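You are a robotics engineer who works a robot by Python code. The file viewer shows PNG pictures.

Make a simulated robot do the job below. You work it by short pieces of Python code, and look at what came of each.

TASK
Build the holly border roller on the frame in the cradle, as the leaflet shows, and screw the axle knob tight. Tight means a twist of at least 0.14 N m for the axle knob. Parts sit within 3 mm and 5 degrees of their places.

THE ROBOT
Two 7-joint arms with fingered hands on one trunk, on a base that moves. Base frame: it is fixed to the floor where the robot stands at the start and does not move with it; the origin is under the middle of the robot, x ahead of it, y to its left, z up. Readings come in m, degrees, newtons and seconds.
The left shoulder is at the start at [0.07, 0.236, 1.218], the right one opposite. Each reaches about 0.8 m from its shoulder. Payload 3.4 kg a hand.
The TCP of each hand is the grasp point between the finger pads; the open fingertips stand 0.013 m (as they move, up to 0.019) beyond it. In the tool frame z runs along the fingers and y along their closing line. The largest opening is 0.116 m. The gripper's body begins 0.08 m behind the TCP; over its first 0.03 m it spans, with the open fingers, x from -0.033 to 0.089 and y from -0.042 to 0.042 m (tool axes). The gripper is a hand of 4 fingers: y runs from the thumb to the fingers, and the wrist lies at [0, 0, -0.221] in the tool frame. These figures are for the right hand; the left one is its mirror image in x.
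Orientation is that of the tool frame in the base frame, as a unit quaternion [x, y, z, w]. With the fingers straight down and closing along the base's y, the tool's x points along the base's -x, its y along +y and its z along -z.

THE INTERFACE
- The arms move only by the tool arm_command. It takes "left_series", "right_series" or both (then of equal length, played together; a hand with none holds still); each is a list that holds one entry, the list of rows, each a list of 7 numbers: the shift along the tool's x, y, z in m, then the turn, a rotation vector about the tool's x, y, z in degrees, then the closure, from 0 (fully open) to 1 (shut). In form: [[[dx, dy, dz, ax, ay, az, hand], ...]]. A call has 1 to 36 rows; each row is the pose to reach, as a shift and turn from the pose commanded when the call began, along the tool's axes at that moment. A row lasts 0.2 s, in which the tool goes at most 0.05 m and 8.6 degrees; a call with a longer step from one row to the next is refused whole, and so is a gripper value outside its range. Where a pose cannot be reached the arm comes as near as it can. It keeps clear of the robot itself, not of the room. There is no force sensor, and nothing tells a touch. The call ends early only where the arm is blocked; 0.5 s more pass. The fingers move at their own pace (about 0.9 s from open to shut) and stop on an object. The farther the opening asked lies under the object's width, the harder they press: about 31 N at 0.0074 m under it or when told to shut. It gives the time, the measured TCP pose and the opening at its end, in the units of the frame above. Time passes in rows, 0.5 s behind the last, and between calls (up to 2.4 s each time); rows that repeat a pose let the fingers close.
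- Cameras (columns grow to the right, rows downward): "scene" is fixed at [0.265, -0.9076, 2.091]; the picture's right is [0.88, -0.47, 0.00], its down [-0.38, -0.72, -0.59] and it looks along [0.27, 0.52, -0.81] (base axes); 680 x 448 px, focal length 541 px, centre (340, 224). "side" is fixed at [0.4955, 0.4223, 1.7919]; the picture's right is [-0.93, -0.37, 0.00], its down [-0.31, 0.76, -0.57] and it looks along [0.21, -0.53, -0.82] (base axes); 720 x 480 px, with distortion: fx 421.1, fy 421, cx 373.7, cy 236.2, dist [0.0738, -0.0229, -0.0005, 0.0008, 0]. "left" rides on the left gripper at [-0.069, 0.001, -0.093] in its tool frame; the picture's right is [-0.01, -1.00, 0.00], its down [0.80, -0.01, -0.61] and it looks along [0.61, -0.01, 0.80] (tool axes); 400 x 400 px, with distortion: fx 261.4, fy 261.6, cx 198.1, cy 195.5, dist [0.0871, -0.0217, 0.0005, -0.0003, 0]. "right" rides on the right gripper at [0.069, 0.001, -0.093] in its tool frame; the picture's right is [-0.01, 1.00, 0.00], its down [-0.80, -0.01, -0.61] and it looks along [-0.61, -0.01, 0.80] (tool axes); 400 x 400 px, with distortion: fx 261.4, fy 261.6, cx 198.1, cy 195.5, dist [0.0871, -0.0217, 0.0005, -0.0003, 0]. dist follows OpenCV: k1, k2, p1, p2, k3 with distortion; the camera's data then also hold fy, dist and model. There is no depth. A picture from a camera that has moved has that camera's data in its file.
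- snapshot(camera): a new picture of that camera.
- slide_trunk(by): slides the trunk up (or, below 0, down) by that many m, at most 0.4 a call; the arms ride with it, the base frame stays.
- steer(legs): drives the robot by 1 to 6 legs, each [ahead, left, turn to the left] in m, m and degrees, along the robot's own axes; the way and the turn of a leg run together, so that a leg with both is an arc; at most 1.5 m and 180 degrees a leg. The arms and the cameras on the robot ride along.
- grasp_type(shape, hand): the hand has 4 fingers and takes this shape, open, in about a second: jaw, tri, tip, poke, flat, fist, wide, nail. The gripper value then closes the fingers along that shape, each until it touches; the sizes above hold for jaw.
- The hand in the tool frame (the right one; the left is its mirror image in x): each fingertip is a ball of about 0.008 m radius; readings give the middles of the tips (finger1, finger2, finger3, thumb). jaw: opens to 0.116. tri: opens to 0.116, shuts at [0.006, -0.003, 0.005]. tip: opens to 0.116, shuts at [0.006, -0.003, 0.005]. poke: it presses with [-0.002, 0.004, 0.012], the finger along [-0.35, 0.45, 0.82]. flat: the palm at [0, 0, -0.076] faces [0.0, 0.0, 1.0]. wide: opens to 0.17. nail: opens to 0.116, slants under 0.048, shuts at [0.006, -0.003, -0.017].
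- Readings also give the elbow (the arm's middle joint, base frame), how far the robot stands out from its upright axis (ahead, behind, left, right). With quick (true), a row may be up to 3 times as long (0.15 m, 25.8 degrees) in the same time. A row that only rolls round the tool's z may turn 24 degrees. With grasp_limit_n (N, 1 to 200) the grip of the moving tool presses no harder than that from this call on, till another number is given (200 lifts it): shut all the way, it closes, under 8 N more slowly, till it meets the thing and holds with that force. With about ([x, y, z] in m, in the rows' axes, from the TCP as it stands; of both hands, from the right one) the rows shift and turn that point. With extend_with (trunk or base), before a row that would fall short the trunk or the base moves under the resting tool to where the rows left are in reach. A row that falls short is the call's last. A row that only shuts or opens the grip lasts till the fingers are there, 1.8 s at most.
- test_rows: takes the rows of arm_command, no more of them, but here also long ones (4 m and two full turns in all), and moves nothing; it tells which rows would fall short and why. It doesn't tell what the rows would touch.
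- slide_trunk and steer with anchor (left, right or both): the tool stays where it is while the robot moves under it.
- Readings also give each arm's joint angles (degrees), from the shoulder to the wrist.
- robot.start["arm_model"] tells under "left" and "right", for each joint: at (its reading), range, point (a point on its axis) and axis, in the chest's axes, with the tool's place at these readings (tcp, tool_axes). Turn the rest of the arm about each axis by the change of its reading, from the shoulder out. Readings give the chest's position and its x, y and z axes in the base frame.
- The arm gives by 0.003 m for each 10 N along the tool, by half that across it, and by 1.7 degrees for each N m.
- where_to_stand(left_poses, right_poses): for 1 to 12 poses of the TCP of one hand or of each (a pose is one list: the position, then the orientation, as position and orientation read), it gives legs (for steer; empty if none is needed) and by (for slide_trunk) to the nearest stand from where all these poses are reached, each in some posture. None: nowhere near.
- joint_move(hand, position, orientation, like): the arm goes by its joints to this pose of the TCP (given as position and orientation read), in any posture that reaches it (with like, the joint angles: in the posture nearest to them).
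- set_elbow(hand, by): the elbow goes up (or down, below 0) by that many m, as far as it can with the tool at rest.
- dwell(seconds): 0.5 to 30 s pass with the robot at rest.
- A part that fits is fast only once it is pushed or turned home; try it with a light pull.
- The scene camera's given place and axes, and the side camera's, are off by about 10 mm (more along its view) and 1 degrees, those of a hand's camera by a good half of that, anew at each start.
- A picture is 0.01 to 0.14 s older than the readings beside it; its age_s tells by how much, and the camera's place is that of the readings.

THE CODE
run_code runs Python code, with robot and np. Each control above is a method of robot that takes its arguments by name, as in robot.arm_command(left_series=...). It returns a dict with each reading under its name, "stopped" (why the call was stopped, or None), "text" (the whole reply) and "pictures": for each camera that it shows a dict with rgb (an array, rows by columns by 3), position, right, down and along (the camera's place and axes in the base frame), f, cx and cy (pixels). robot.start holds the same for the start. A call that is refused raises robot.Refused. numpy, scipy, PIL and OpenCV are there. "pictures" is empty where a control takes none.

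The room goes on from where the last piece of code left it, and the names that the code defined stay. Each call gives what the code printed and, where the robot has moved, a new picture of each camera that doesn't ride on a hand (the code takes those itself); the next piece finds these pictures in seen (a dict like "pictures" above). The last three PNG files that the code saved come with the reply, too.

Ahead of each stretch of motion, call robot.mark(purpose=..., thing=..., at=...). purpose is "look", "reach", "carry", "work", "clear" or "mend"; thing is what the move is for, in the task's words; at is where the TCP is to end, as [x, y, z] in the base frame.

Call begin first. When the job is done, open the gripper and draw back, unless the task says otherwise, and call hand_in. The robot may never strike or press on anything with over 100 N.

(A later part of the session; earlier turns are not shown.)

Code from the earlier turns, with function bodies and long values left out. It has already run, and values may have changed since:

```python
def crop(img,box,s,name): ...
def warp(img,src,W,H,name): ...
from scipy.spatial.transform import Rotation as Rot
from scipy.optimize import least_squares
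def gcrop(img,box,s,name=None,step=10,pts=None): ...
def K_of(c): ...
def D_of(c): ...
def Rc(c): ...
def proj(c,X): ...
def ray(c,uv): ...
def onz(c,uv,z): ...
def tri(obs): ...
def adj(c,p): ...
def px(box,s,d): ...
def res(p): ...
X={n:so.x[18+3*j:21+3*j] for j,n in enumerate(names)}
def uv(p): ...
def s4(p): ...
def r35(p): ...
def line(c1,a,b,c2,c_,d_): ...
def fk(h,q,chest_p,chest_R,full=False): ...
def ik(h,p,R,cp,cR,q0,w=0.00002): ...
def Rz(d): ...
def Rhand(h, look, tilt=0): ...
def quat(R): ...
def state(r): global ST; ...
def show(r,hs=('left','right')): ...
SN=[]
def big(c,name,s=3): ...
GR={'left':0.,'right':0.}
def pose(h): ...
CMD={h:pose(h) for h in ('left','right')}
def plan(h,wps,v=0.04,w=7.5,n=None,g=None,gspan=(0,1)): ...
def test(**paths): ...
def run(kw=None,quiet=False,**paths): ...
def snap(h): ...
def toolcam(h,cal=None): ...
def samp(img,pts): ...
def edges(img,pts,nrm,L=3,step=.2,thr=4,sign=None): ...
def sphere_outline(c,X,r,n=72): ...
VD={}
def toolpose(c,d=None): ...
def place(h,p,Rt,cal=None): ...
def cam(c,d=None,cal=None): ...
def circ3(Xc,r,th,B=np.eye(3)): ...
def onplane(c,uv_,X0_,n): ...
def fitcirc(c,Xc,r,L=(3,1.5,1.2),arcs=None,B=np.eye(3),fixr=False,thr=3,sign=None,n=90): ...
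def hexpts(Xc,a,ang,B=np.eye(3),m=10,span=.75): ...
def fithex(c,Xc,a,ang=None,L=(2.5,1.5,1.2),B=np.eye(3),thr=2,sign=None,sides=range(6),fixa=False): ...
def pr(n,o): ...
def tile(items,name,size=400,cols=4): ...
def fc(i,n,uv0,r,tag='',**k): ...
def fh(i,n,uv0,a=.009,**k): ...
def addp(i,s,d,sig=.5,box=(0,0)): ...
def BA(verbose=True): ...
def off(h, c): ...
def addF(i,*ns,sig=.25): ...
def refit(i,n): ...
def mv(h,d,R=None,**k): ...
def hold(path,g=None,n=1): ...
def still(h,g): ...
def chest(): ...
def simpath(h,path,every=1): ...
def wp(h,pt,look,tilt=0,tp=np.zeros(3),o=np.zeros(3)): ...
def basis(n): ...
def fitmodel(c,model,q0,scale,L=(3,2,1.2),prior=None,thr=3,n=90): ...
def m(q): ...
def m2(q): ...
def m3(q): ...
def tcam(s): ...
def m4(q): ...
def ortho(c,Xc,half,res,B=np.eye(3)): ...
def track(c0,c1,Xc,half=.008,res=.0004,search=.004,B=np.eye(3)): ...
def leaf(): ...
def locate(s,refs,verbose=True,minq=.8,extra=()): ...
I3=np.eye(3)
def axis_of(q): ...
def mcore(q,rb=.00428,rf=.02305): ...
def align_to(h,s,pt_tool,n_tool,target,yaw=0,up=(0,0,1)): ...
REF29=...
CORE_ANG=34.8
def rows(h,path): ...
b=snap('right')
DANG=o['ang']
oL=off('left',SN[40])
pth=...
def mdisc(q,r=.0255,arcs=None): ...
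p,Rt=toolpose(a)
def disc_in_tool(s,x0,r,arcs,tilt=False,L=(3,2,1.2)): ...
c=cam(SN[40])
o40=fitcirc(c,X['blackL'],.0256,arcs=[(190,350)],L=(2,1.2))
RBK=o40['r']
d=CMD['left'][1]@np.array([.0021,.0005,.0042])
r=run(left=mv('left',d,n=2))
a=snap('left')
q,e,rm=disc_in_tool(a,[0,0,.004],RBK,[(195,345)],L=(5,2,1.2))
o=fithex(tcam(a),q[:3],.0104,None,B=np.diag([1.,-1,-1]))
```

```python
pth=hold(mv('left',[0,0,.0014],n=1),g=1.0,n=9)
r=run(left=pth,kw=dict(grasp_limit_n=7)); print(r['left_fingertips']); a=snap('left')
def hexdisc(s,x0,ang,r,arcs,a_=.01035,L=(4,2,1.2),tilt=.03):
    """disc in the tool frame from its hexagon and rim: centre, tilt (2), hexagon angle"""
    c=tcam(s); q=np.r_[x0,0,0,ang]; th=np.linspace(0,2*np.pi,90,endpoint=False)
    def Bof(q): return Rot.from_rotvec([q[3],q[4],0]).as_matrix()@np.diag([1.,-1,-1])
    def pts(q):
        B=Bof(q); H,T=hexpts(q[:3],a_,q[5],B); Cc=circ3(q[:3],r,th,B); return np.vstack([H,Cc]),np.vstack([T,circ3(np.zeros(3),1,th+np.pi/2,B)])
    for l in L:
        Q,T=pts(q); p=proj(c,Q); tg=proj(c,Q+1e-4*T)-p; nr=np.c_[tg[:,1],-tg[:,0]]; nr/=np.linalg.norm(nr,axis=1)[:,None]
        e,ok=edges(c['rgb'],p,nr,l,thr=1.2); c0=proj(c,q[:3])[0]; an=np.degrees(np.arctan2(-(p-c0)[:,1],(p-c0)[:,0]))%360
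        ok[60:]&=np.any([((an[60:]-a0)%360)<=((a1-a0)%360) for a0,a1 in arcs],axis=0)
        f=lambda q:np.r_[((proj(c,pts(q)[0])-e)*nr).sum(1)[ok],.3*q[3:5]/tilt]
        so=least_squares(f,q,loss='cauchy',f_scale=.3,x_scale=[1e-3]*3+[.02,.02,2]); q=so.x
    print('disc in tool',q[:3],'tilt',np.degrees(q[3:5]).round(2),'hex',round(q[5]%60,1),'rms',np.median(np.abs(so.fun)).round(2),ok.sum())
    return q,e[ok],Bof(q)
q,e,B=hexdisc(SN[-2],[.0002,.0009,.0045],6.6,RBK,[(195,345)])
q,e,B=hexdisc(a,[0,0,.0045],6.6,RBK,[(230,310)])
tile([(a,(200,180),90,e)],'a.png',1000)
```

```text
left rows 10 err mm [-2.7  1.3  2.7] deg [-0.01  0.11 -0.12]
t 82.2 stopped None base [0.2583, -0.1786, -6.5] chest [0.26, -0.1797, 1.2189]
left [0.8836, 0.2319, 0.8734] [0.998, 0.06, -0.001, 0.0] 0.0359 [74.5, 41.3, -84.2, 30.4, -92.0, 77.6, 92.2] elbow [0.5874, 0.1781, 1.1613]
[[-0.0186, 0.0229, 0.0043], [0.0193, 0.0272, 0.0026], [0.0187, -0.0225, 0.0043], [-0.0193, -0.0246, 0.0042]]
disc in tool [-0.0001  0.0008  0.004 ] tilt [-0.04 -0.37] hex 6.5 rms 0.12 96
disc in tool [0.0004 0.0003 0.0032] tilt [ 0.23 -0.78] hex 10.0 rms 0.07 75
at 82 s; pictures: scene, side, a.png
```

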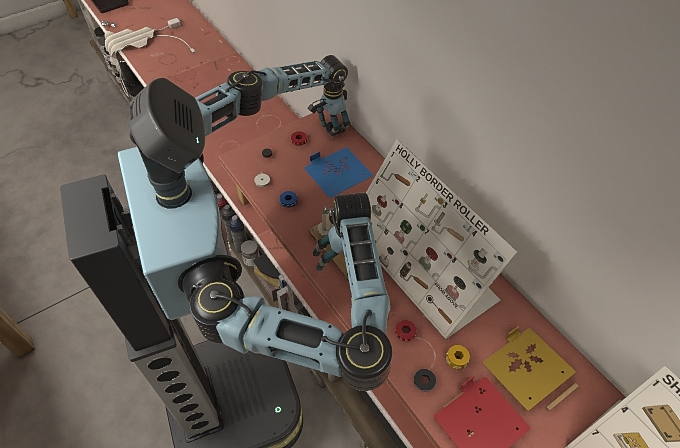

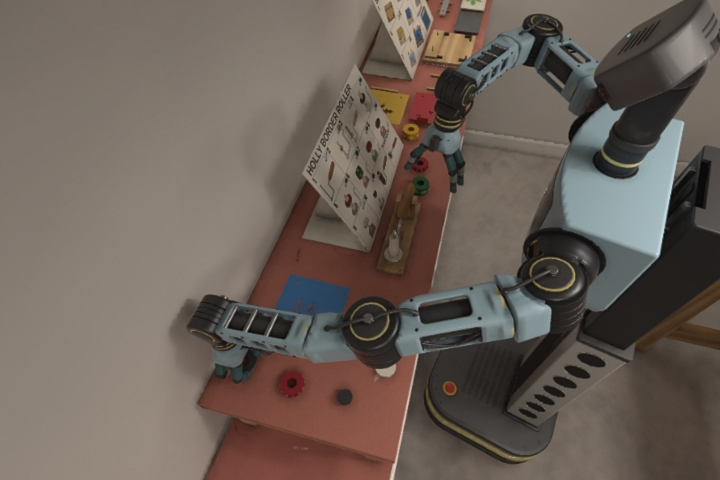

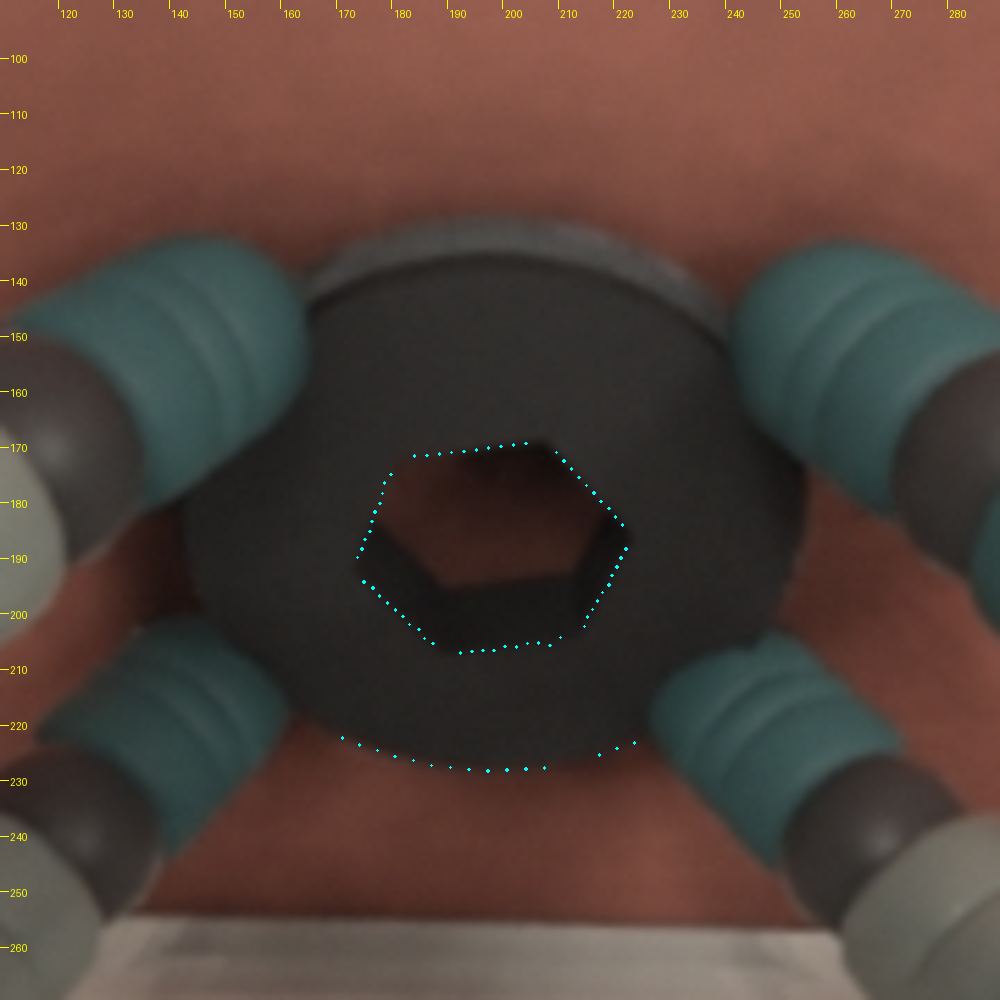

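```python
robot.mark(purpose='carry',thing='first black disc',at=[0.664,-0.139,0.921])
p0,R0_=CMD['left']
pth=[(p0+[-x,0,z],R0_,1.) for x,z in ((0,.002),(0,.005),(.001,.01),(.004,.016))]
r=run(left=pth); print(r['left_fingertips']); a=snap('left')
q,e,B=hexdisc(a,q[:3],q[5],RBK,[(230,310)])
tile([(a,(200,180),90,e)],'a.png',900)
def hexang_world(Rt,B,ang):
    n=Rt@(np.cos(np.radians(ang))*B[:,0]+np.sin(np.radians(ang))*B[:,1]); return np.degrees(np.arctan2(n[1],n[0]))%60
p,Rt=toolpose(a); ha=hexang_world(Rt,B,q[5]); print('hex world',ha,'looks',[(367+(CORE_ANG-ha)-60*k) for k in range(4)])
```

```text
left rows 4 err mm [-3.3  2.2 -0.3] deg [ 0.1   0.24 -0.12]
t 83.5 stopped None base [0.2583, -0.1786, -6.5] chest [0.2604, -0.1799, 1.2202]
left [0.879, 0.2328, 0.8864] [0.998, 0.06, -0.002, -0.001] 0.0359 [75.6, 45.1, -84.4, 37.3, -92.5, 79.1, 95.3] elbow [0.58, 0.1952, 1.1691]
[[-0.0186, 0.0229, 0.0043], [0.0193, 0.0272, 0.0026], [0.0187, -0.0225, 0.0043], [-0.0193, -0.0246, 0.0042]]
disc in tool [0.0005 0.0002 0.0035] tilt [-0.26 -0.95] hex 9.8 rms 0.09 77
hex world 16.687952824777756 looks [np.float64(385.11204717522224), np.float64(325.11204717522224), np.float64(265.11204717522224), np.float64(205.11204717522224)]
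at 83 s; pictures: scene, side, a.png
```

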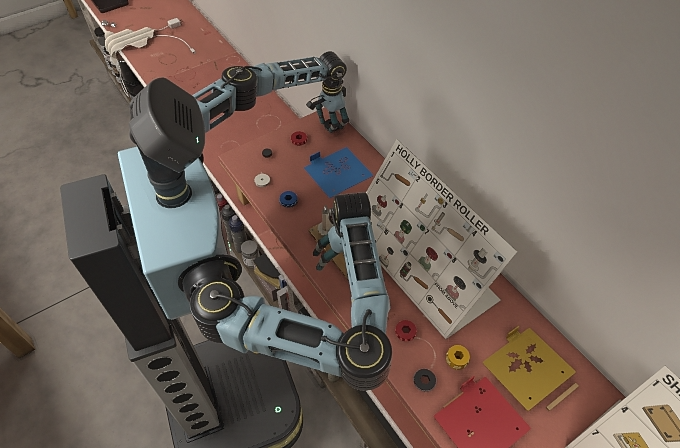

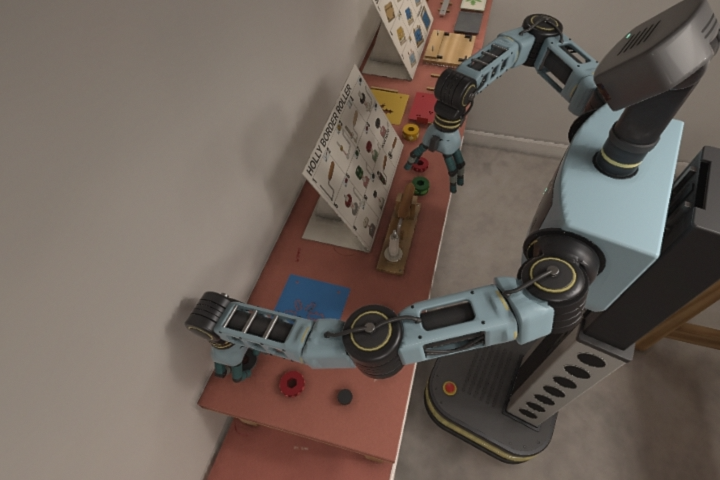

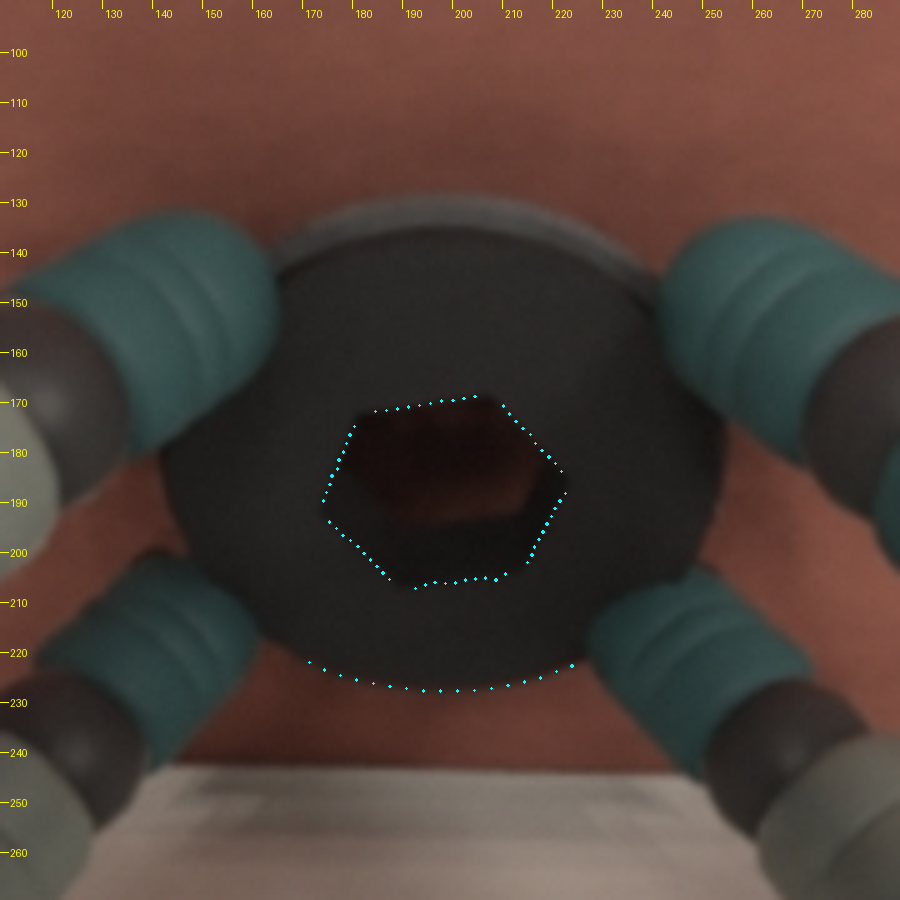

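```python
DB=q[:3]+[0,0,.0098]; oL=np.array([-.002,.0008,.001]); ct=X['ctop']
pth=plan('left',[wp('left',[.82,.195,.95],352,0,DB,oL),wp('left',[.71,.02,1.015],295,0,DB,oL),wp('left',[ct[0]+.002,ct[1]+.02,1.018],268,0,DB,oL),wp('left',[ct[0],ct[1],1.008],265.1,0,DB,oL)],v=.035,w=7)
pth+=[wp('left',[ct[0],ct[1],z],265.1,0,DB,oL)+(1.,) for z in (1.0,.989,.981,.977)]
full=pth+[wp('left',[ct[0],ct[1],z],265.1,0,DB,oL)+(1.,) for z in (.94,.907)]
print(len(pth)); simpath('left',full,4); t=robot.test_rows(left_series=[rows('left',full)])['text']; print(t)
if t.startswith('every'):
    r=run(left=pth); print(r['left_fingertips']); a=snap('left'); b=snap('right'); print(a['id'],b['id']); big(a,'a.png',3); tile([(b,(206,265),55,None)],'b.png',900)
```

```text
21
0 [ 76.  49. -84.  45. -93.  80.  97.] 0.0 elbow [0.571 0.21  1.175] wrist [0.871 0.226 1.123]
4 [ 81.  67. -81.  86. -94.  90.  97.] 0.0 elbow [0.511 0.273 1.203] wrist [0.797 0.17  1.203]
8 [ 83.  69. -79. 106. -91.  95.  88.] 0.0 elbow [0.506 0.276 1.21 ] wrist [0.743 0.087 1.239]
12 [ 85.  58. -78. 117. -89.  98.  82.] 0.0 elbow [0.548 0.242 1.209] wrist [ 0.696 -0.021  1.25 ]
16 [ 85.  36. -81. 114. -91.  97.  79.] 0.0 elbow [0.606 0.157 1.205] wrist [ 0.667 -0.14   1.242]
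20 [ 83.  36. -85. 114. -94.  93.  79.] 0.0 elbow [0.604 0.158 1.194] wrist [ 0.667 -0.14   1.211]
22 [  79.   36.  -92.  111. -102.   85.   78.] 0.0 elbow [0.602 0.156 1.172] wrist [ 0.667 -0.14   1.141]
every row is in reach
left fingertips at the last pose, as now bent (base frame): [[0.642, -0.118, 0.916], [0.635, -0.155, 0.916], [0.684, -0.159, 0.916], [0.69, -0.122, 0.916]]
left rows 21 err mm [-2.5  0.2  2. ] deg [ 0.17  0.15 -0.04]
t 89.1 stopped None base [0.2583, -0.1786, -6.5] chest [0.2621, -0.1806, 1.2205]
left [0.6641, -0.1396, 0.9913] [-0.676, 0.737, 0.002, 0.0] 0.0358 [84.3, 37.0, -85.3, 115.3, -93.7, 93.2, 79.7] elbow [0.6026, 0.1613, 1.1993]
[[-0.0186, 0.0217, 0.004], [0.0193, 0.0262, 0.0044], [0.0194, -0.0227, 0.0038], [-0.0193, -0.0246, 0.0042]]
46 47
at 89 s; pictures: scene, side, a.png, b.png
```

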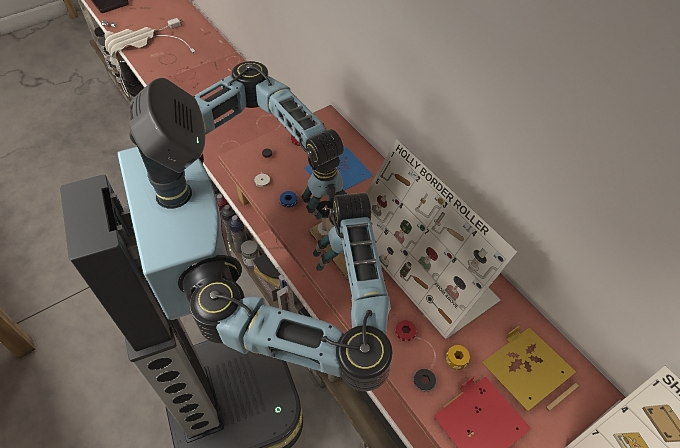

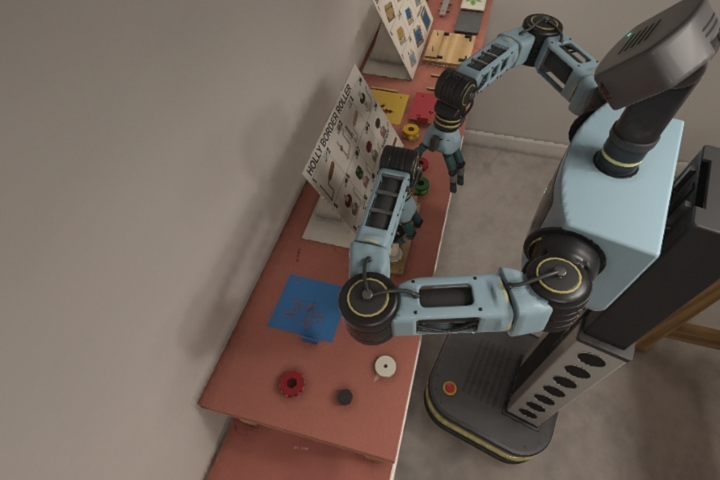

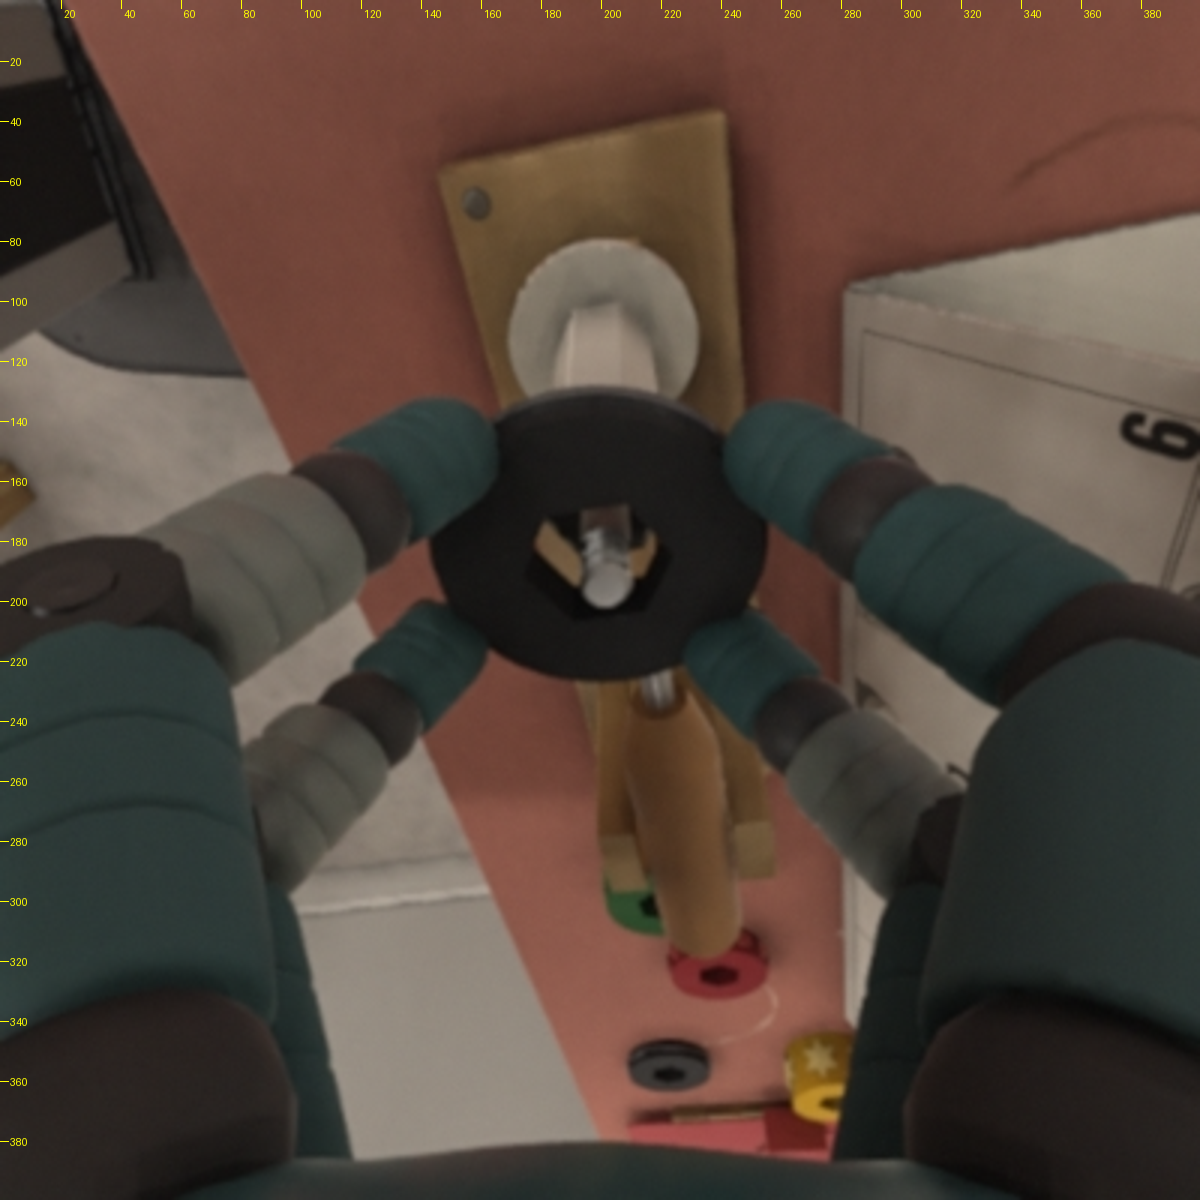

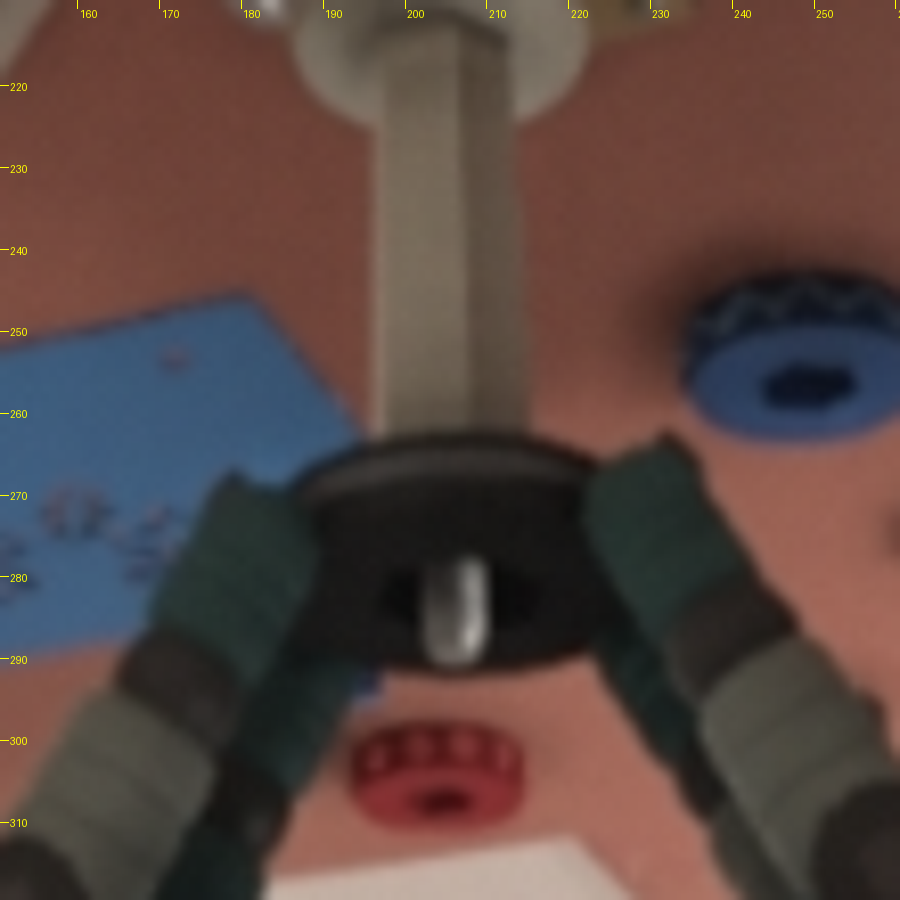

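```python
def solve_pose(s,ob,verbose=True):
    Pw=np.array([o[0] for o in ob]); Uo=np.array([o[1] for o in ob]); sg=np.array([o[2] for o in ob])[:,None]
    f=lambda d:np.r_[((proj(cam(s,d),Pw)-Uo)/sg).ravel(),d/np.r_[[.0008]*3,[.0012]*3]]
    so=least_squares(f,np.zeros(6),x_scale=1e-3,loss='soft_l1'); VD[s['id']]=so.x
    if verbose: print('pose fix',(so.x[:3]*1e3).round(2),np.degrees(so.x[3:]).round(2),'res',(so.fun[:-6].reshape(-1,2)*sg).round(2).tolist())
def circ_ob(c,Xc,r,arcs=None,sig=.25,L=(4,2,1.2),thr=1.5,E=None):
    o=fitcirc(c,Xc,r,L=L,arcs=arcs,thr=thr); 
    if E is not None: E.append(o['e'])
    print('  r',round(o['r'],5),'rms',round(o['rms'],2),'shift',((o['X']-Xc)*1e3).round(1)); return (np.array(Xc),o['uv'],sig)
a=SN[46]; c=cam(a); E=[]
ob=[circ_ob(c,X['tip'],.003,[(180,360)],.5,E=E),circ_ob(c,np.r_[X['ctop'][:2],.8967],.02305,[(340,200)],E=E),circ_ob(c,X['s1'],.0037,E=E,L=(2,1.2))]
solve_pose(a,ob)
q,e,B=hexdisc(a,q[:3],q[5],RBK,[(230,310)]); p,Rt=toolpose(a); DB=q[:3]-B[:,2]*.0098
print('disc bottom - core top',(p+Rt@DB-X['ctop'])*1e3,'hex',hexang_world(Rt,B,q[5]),'normal',Rt@B[:,2])
c=cam(a); pts=np.vstack(E+[e,proj(c,hexpts(X['ctop'],.0085,CORE_ANG)[0]),proj(c,hexpts(np.r_[X['ctop'][:2],.8967],.0098,CORE_ANG)[0])])
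tile([(a,(200,150),85,pts)],'a.png',1200)
```

```text
r 0.00322 rms 0.07 shift [0.5 0.9 0. ]
  r 0.023 rms 0.15 shift [0.4 2.2 0. ]
  r 0.00377 rms 0.08 shift [-0.   0.5  0. ]
pose fix [-0.31 -0.67  0.32] [-0.   -0.04 -0.02] res [[-0.41, -0.0], [-0.08, 1.91], [0.32, -0.36]]
disc in tool [0.0003 0.     0.0037] tilt [ 0.41 -1.38] hex 11.6 rms 0.12 71
disc bottom - core top [-0.6456 -0.5087  4.2173] hex 36.70260794800933 normal [-0.0087 -0.0258  0.9996]
at 89 s; pictures: a.png
```

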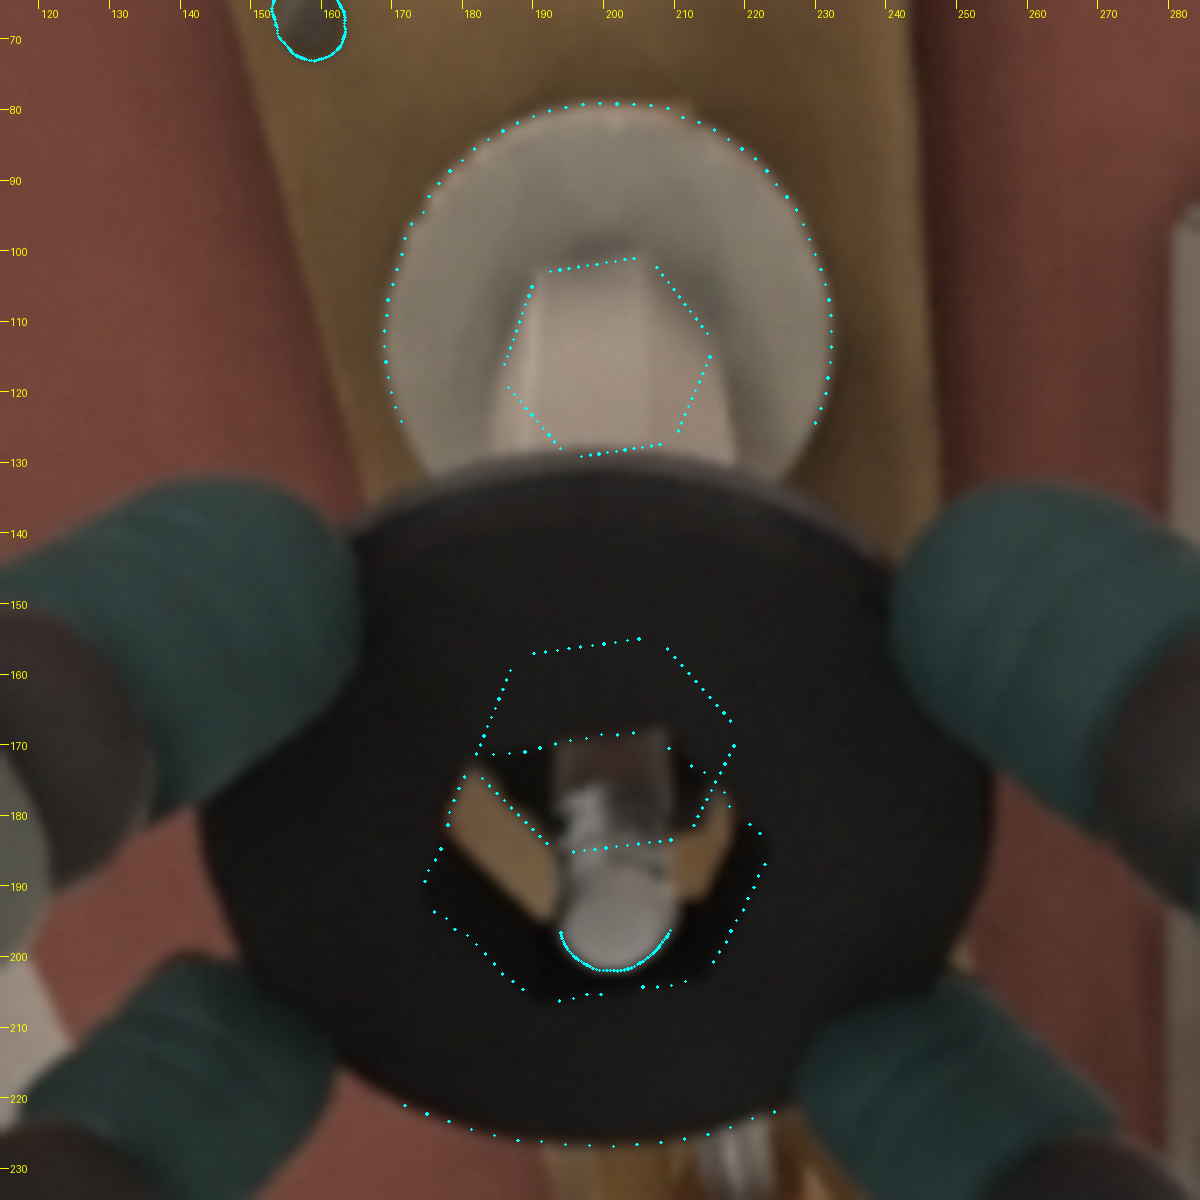

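```python
tg_=align_to('left',a,DB,B[:,2],X['ctop']+[0,0,.003],yaw=-1.8)
pth=[(tg_[0]+[0,0,-z],tg_[1],1.) for z in (0,.0015,.0035,.0055,.008,.011)]
r=run(left=pth); print(r['left_fingertips']); a=snap('left'); b=snap('right')
q,e,B=hexdisc(a,q[:3],q[5],RBK,[(230,310)])
tile([(a,(200,170),80,e),(b,(206,265),40,None)],'a.png',750)
```

```text
left rows 6 err mm [-2.1  1.   0.3] deg [0.21 0.34 0.12]
t 91.0 stopped None base [0.2583, -0.1786, -6.5] chest [0.2621, -0.1807, 1.2205]
left [0.6652, -0.1379, 0.9773] [-0.665, 0.746, -0.003, -0.013] 0.0362 [82.5, 38.2, -85.7, 114.9, -94.5, 91.0, 76.5] elbow [0.5992, 0.1666, 1.1905]
[[-0.0194, 0.023, 0.0042], [0.0193, 0.0262, 0.0044], [0.0194, -0.0227, 0.0038], [-0.0193, -0.0246, 0.0042]]
disc in tool [ 0.0041 -0.0007  0.0088] tilt [-1.79  1.95] hex 9.6 rms 0.13 59
at 91 s; pictures: scene, side, a.png
```

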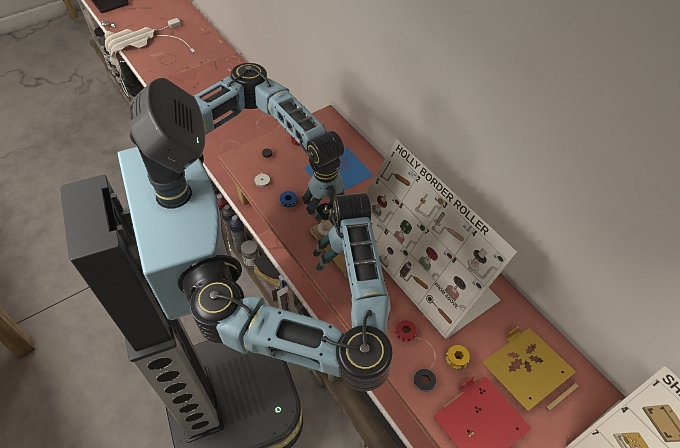

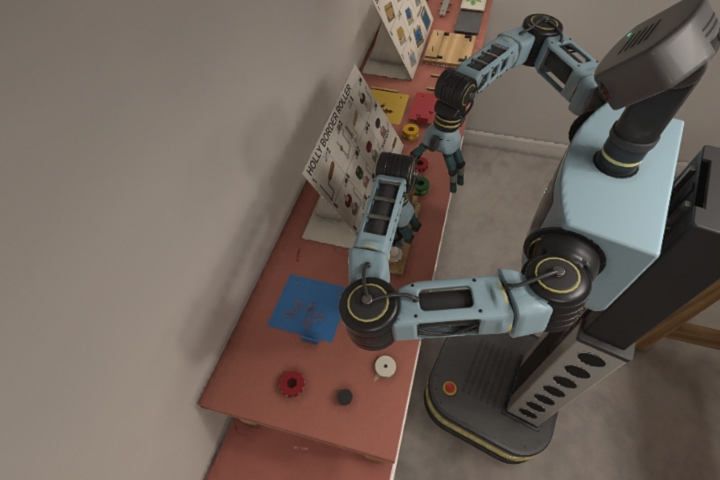

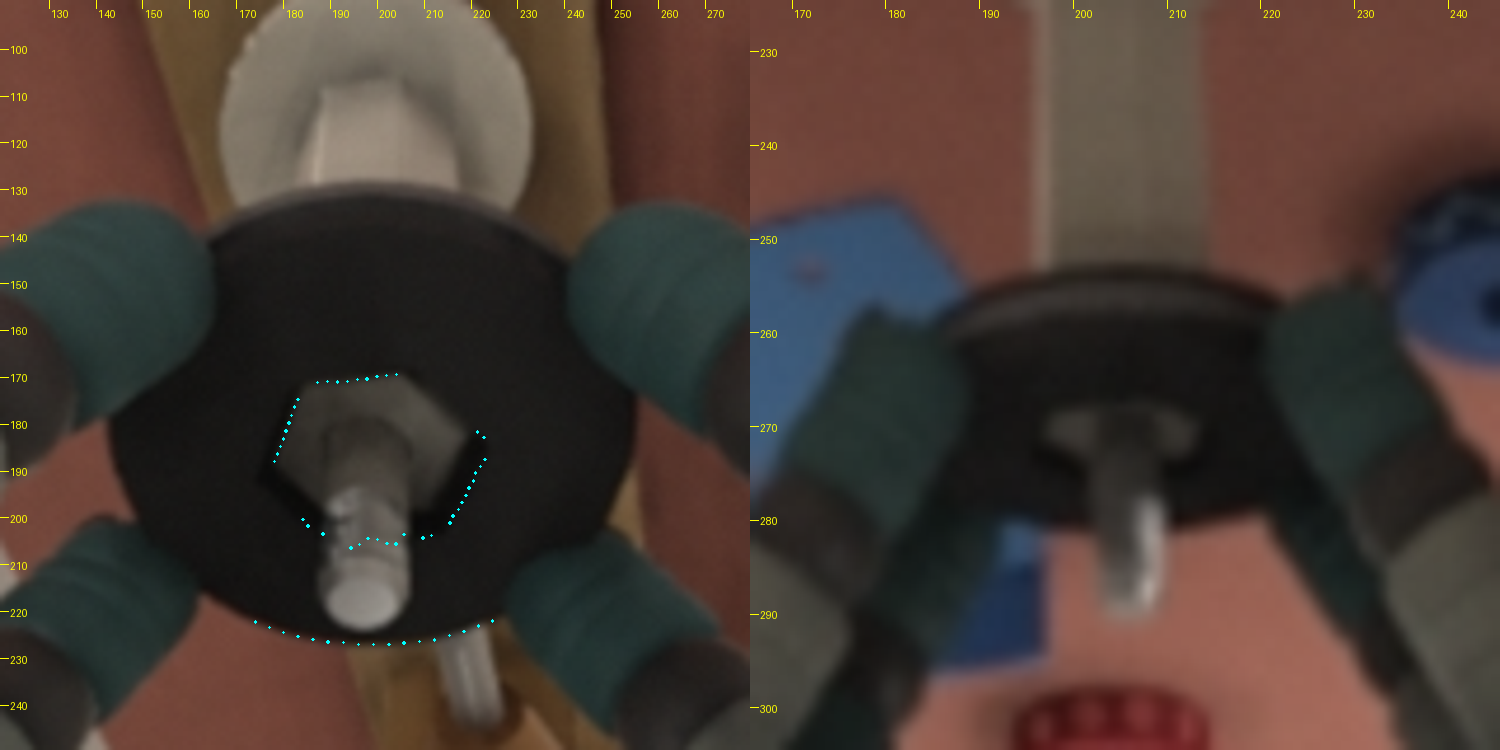

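```python
p0,R0_=CMD['left']
pth=[(p0+[-.0003,-.0003,-z],R0_,1.) for z in (.005,.013,.023,.033,.043,.051,.056)]
r=run(left=pth); a=snap('left'); b=snap('right')
robot.mark(purpose='clear',thing='first black disc',at=[0.664,-0.139,0.921])
its=[(a,(200,180),110,None),(b,(206,235),55,None)]
if not r['stopped']:
    r=run(left=still('left',.52)); a=snap('left'); b=snap('right'); print(a['id'],b['id']); its+=[(a,(200,180),110,None),(b,(206,235),55,None)]
tile(its,'a.png',650,2)
```

```text
left rows 7 err mm [-1.7 -0.1  0.8] deg [0.04 0.19 0.21]
t 93.0 stopped None base [0.2583, -0.1786, -6.5] chest [0.2606, -0.1827, 1.2192]
left [0.6653, -0.1393, 0.9218] [-0.666, 0.746, -0.005, -0.013] 0.0356 [78.7, 37.8, -91.4, 113.4, -100.9, 84.6, 76.2] elbow [0.598, 0.165, 1.1723]
left rows 1 err mm [-1.4  0.3  0.6] deg [0.04 0.19 0.21]
t 94.2 stopped None base [0.2583, -0.1786, -6.5] chest [0.2606, -0.1827, 1.2192]
left [0.6656, -0.1389, 0.9216] [-0.666, 0.746, -0.005, -0.013] 0.0556 [78.7, 37.8, -91.4, 113.4, -100.9, 84.6, 76.1] elbow [0.598, 0.165, 1.1723]
52 53
at 94 s; pictures: scene, side, a.png
```

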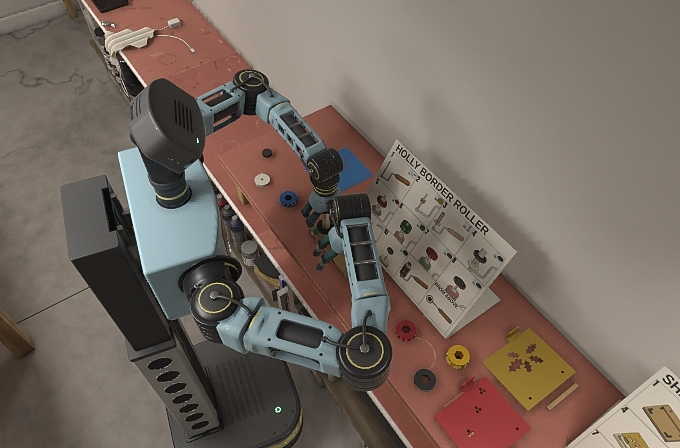

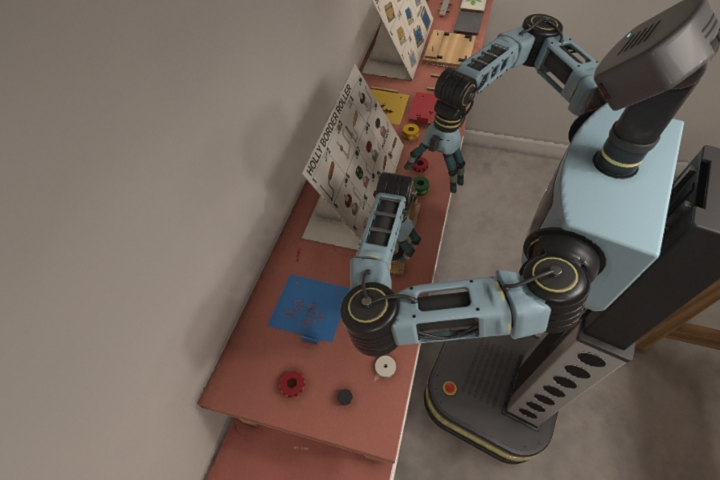

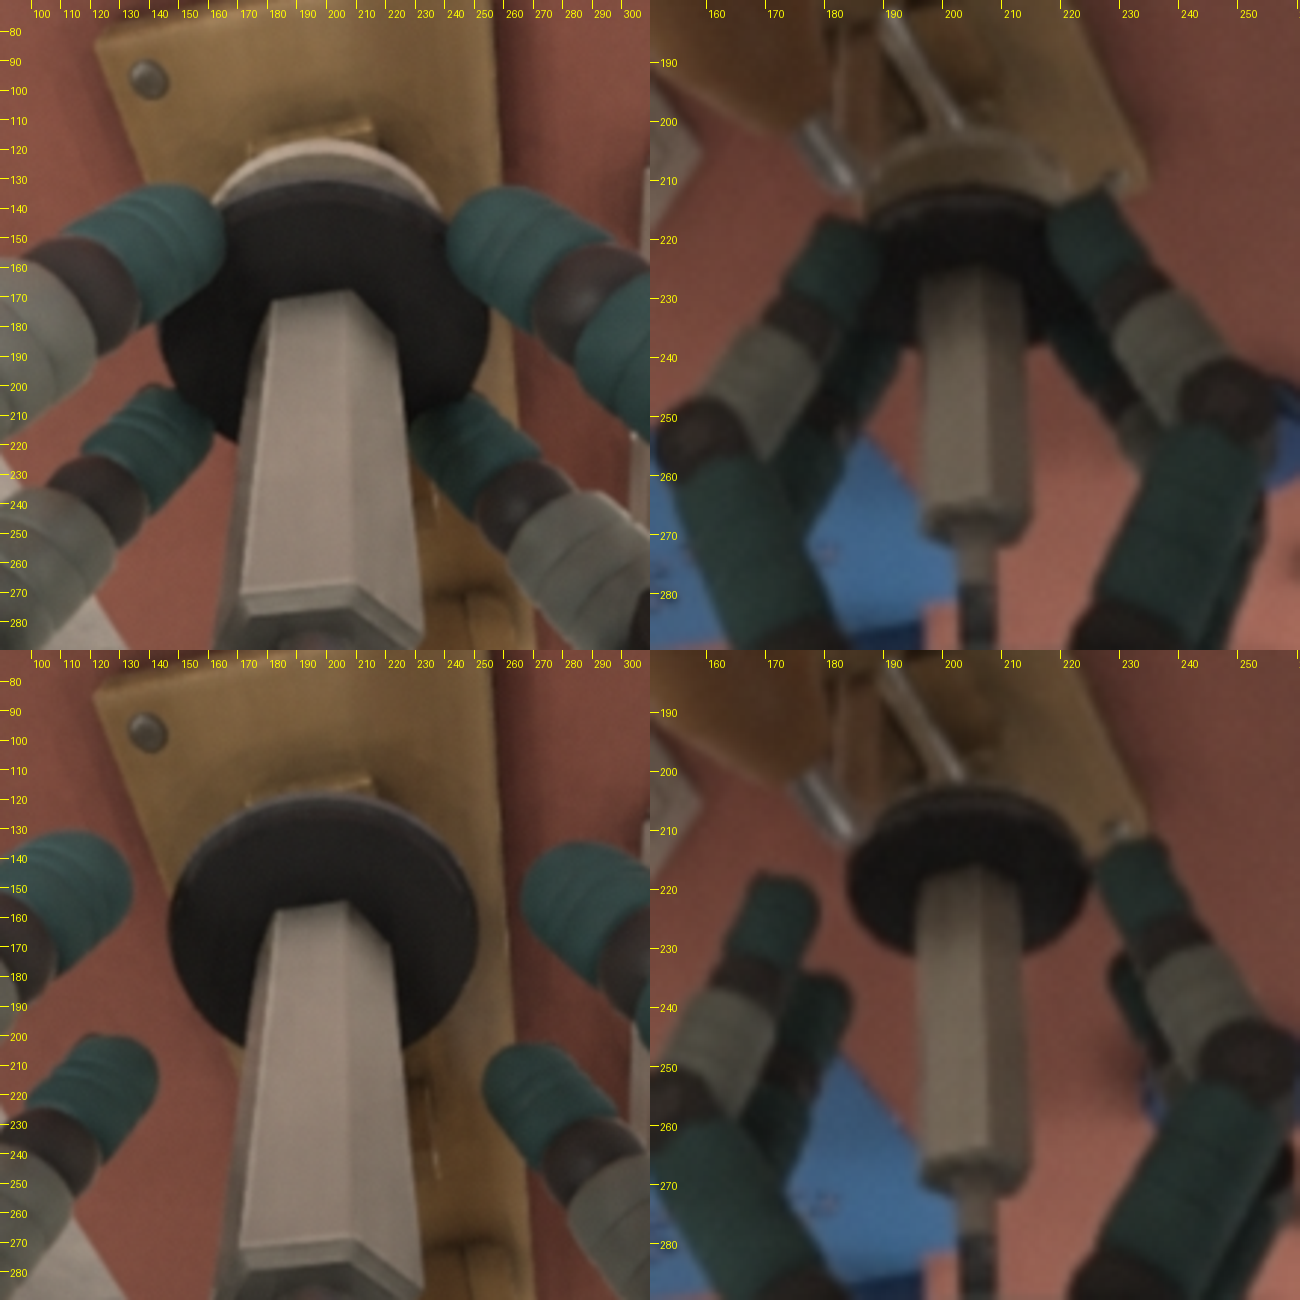

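```python
p0,R0_=CMD['left']; rl=X['redL']; oL=np.array([-.003,.001,.001])
pth=plan('left',[(p0+[0,.003,.04],R0_),(p0+[.008,.08,.07],R0_),wp('left',[.74,.17,.97],261,0,o=oL),wp('left',[rl[0],rl[1],.915],260,0,o=oL)],g=.48,v=.04)
t=robot.test_rows(left_series=[rows('left',pth)])['text']; print(len(pth),t)
if t.startswith('every'):
    robot.mark(purpose='reach',thing='first red disc',at=[0.7625,0.2377,0.874])
    r=run(left=pth); a=snap('left'); b=snap('right'); print(a['id'],b['id']); big(a,'a.png',2.5)
    locate(b,REF29); c=cam(b)
    def stack_top(c,z,r=.0256,arcs=[(185,235),(305,355)]):
        q2,sd_,e2,rm=fitmodel(c,lambda q:[(q[:3],r,I3,arcs)],np.r_[X['ctop'][:2],z],[1e-3]*3,thr=2,prior=lambda q:(q[:2]-X['ctop'][:2])/.0008); print('stack top',q2,rm); return q2,e2
    q2,e2=stack_top(c,.9065); tile([(b,(206,245),55,e2)],'b.png',900)
```

```text
13 every row is in reach
left fingertips at the last pose, as now bent (base frame): [[0.731, 0.263, 0.911], [0.724, 0.226, 0.911], [0.794, 0.213, 0.911], [0.801, 0.25, 0.911]]
left rows 13 err mm [-1.3 -0.6  1.7] deg [-0.05  0.41  0.18]
t 98.1 stopped None base [0.2583, -0.1786, -6.5] chest [0.2609, -0.1804, 1.2185]
left [0.7645, 0.2364, 0.9157] [-0.644, 0.765, 0.002, -0.003] 0.0583 [72.8, 77.1, -83.7, 87.3, -93.3, 79.6, 7.0] elbow [0.4688, 0.2945, 1.1968]
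54 55
locate 10 of 11 [ 0.41 -1.28 -0.45] [0.   0.01 0.02] res [[-0.09, 0.04], [0.08, 0.08], [0.06, 0.06], [0.08, -0.02], [-0.09, -0.0], [0.04, -0.0], [-0.06, -0.14], [0.0, 0.0], [0.01, 0.0], [-0.01, -0.1]]
stack top [ 0.6643 -0.1394  0.9058] 0.026836355555729993
at 98 s; pictures: scene, side, a.png, b.png
```

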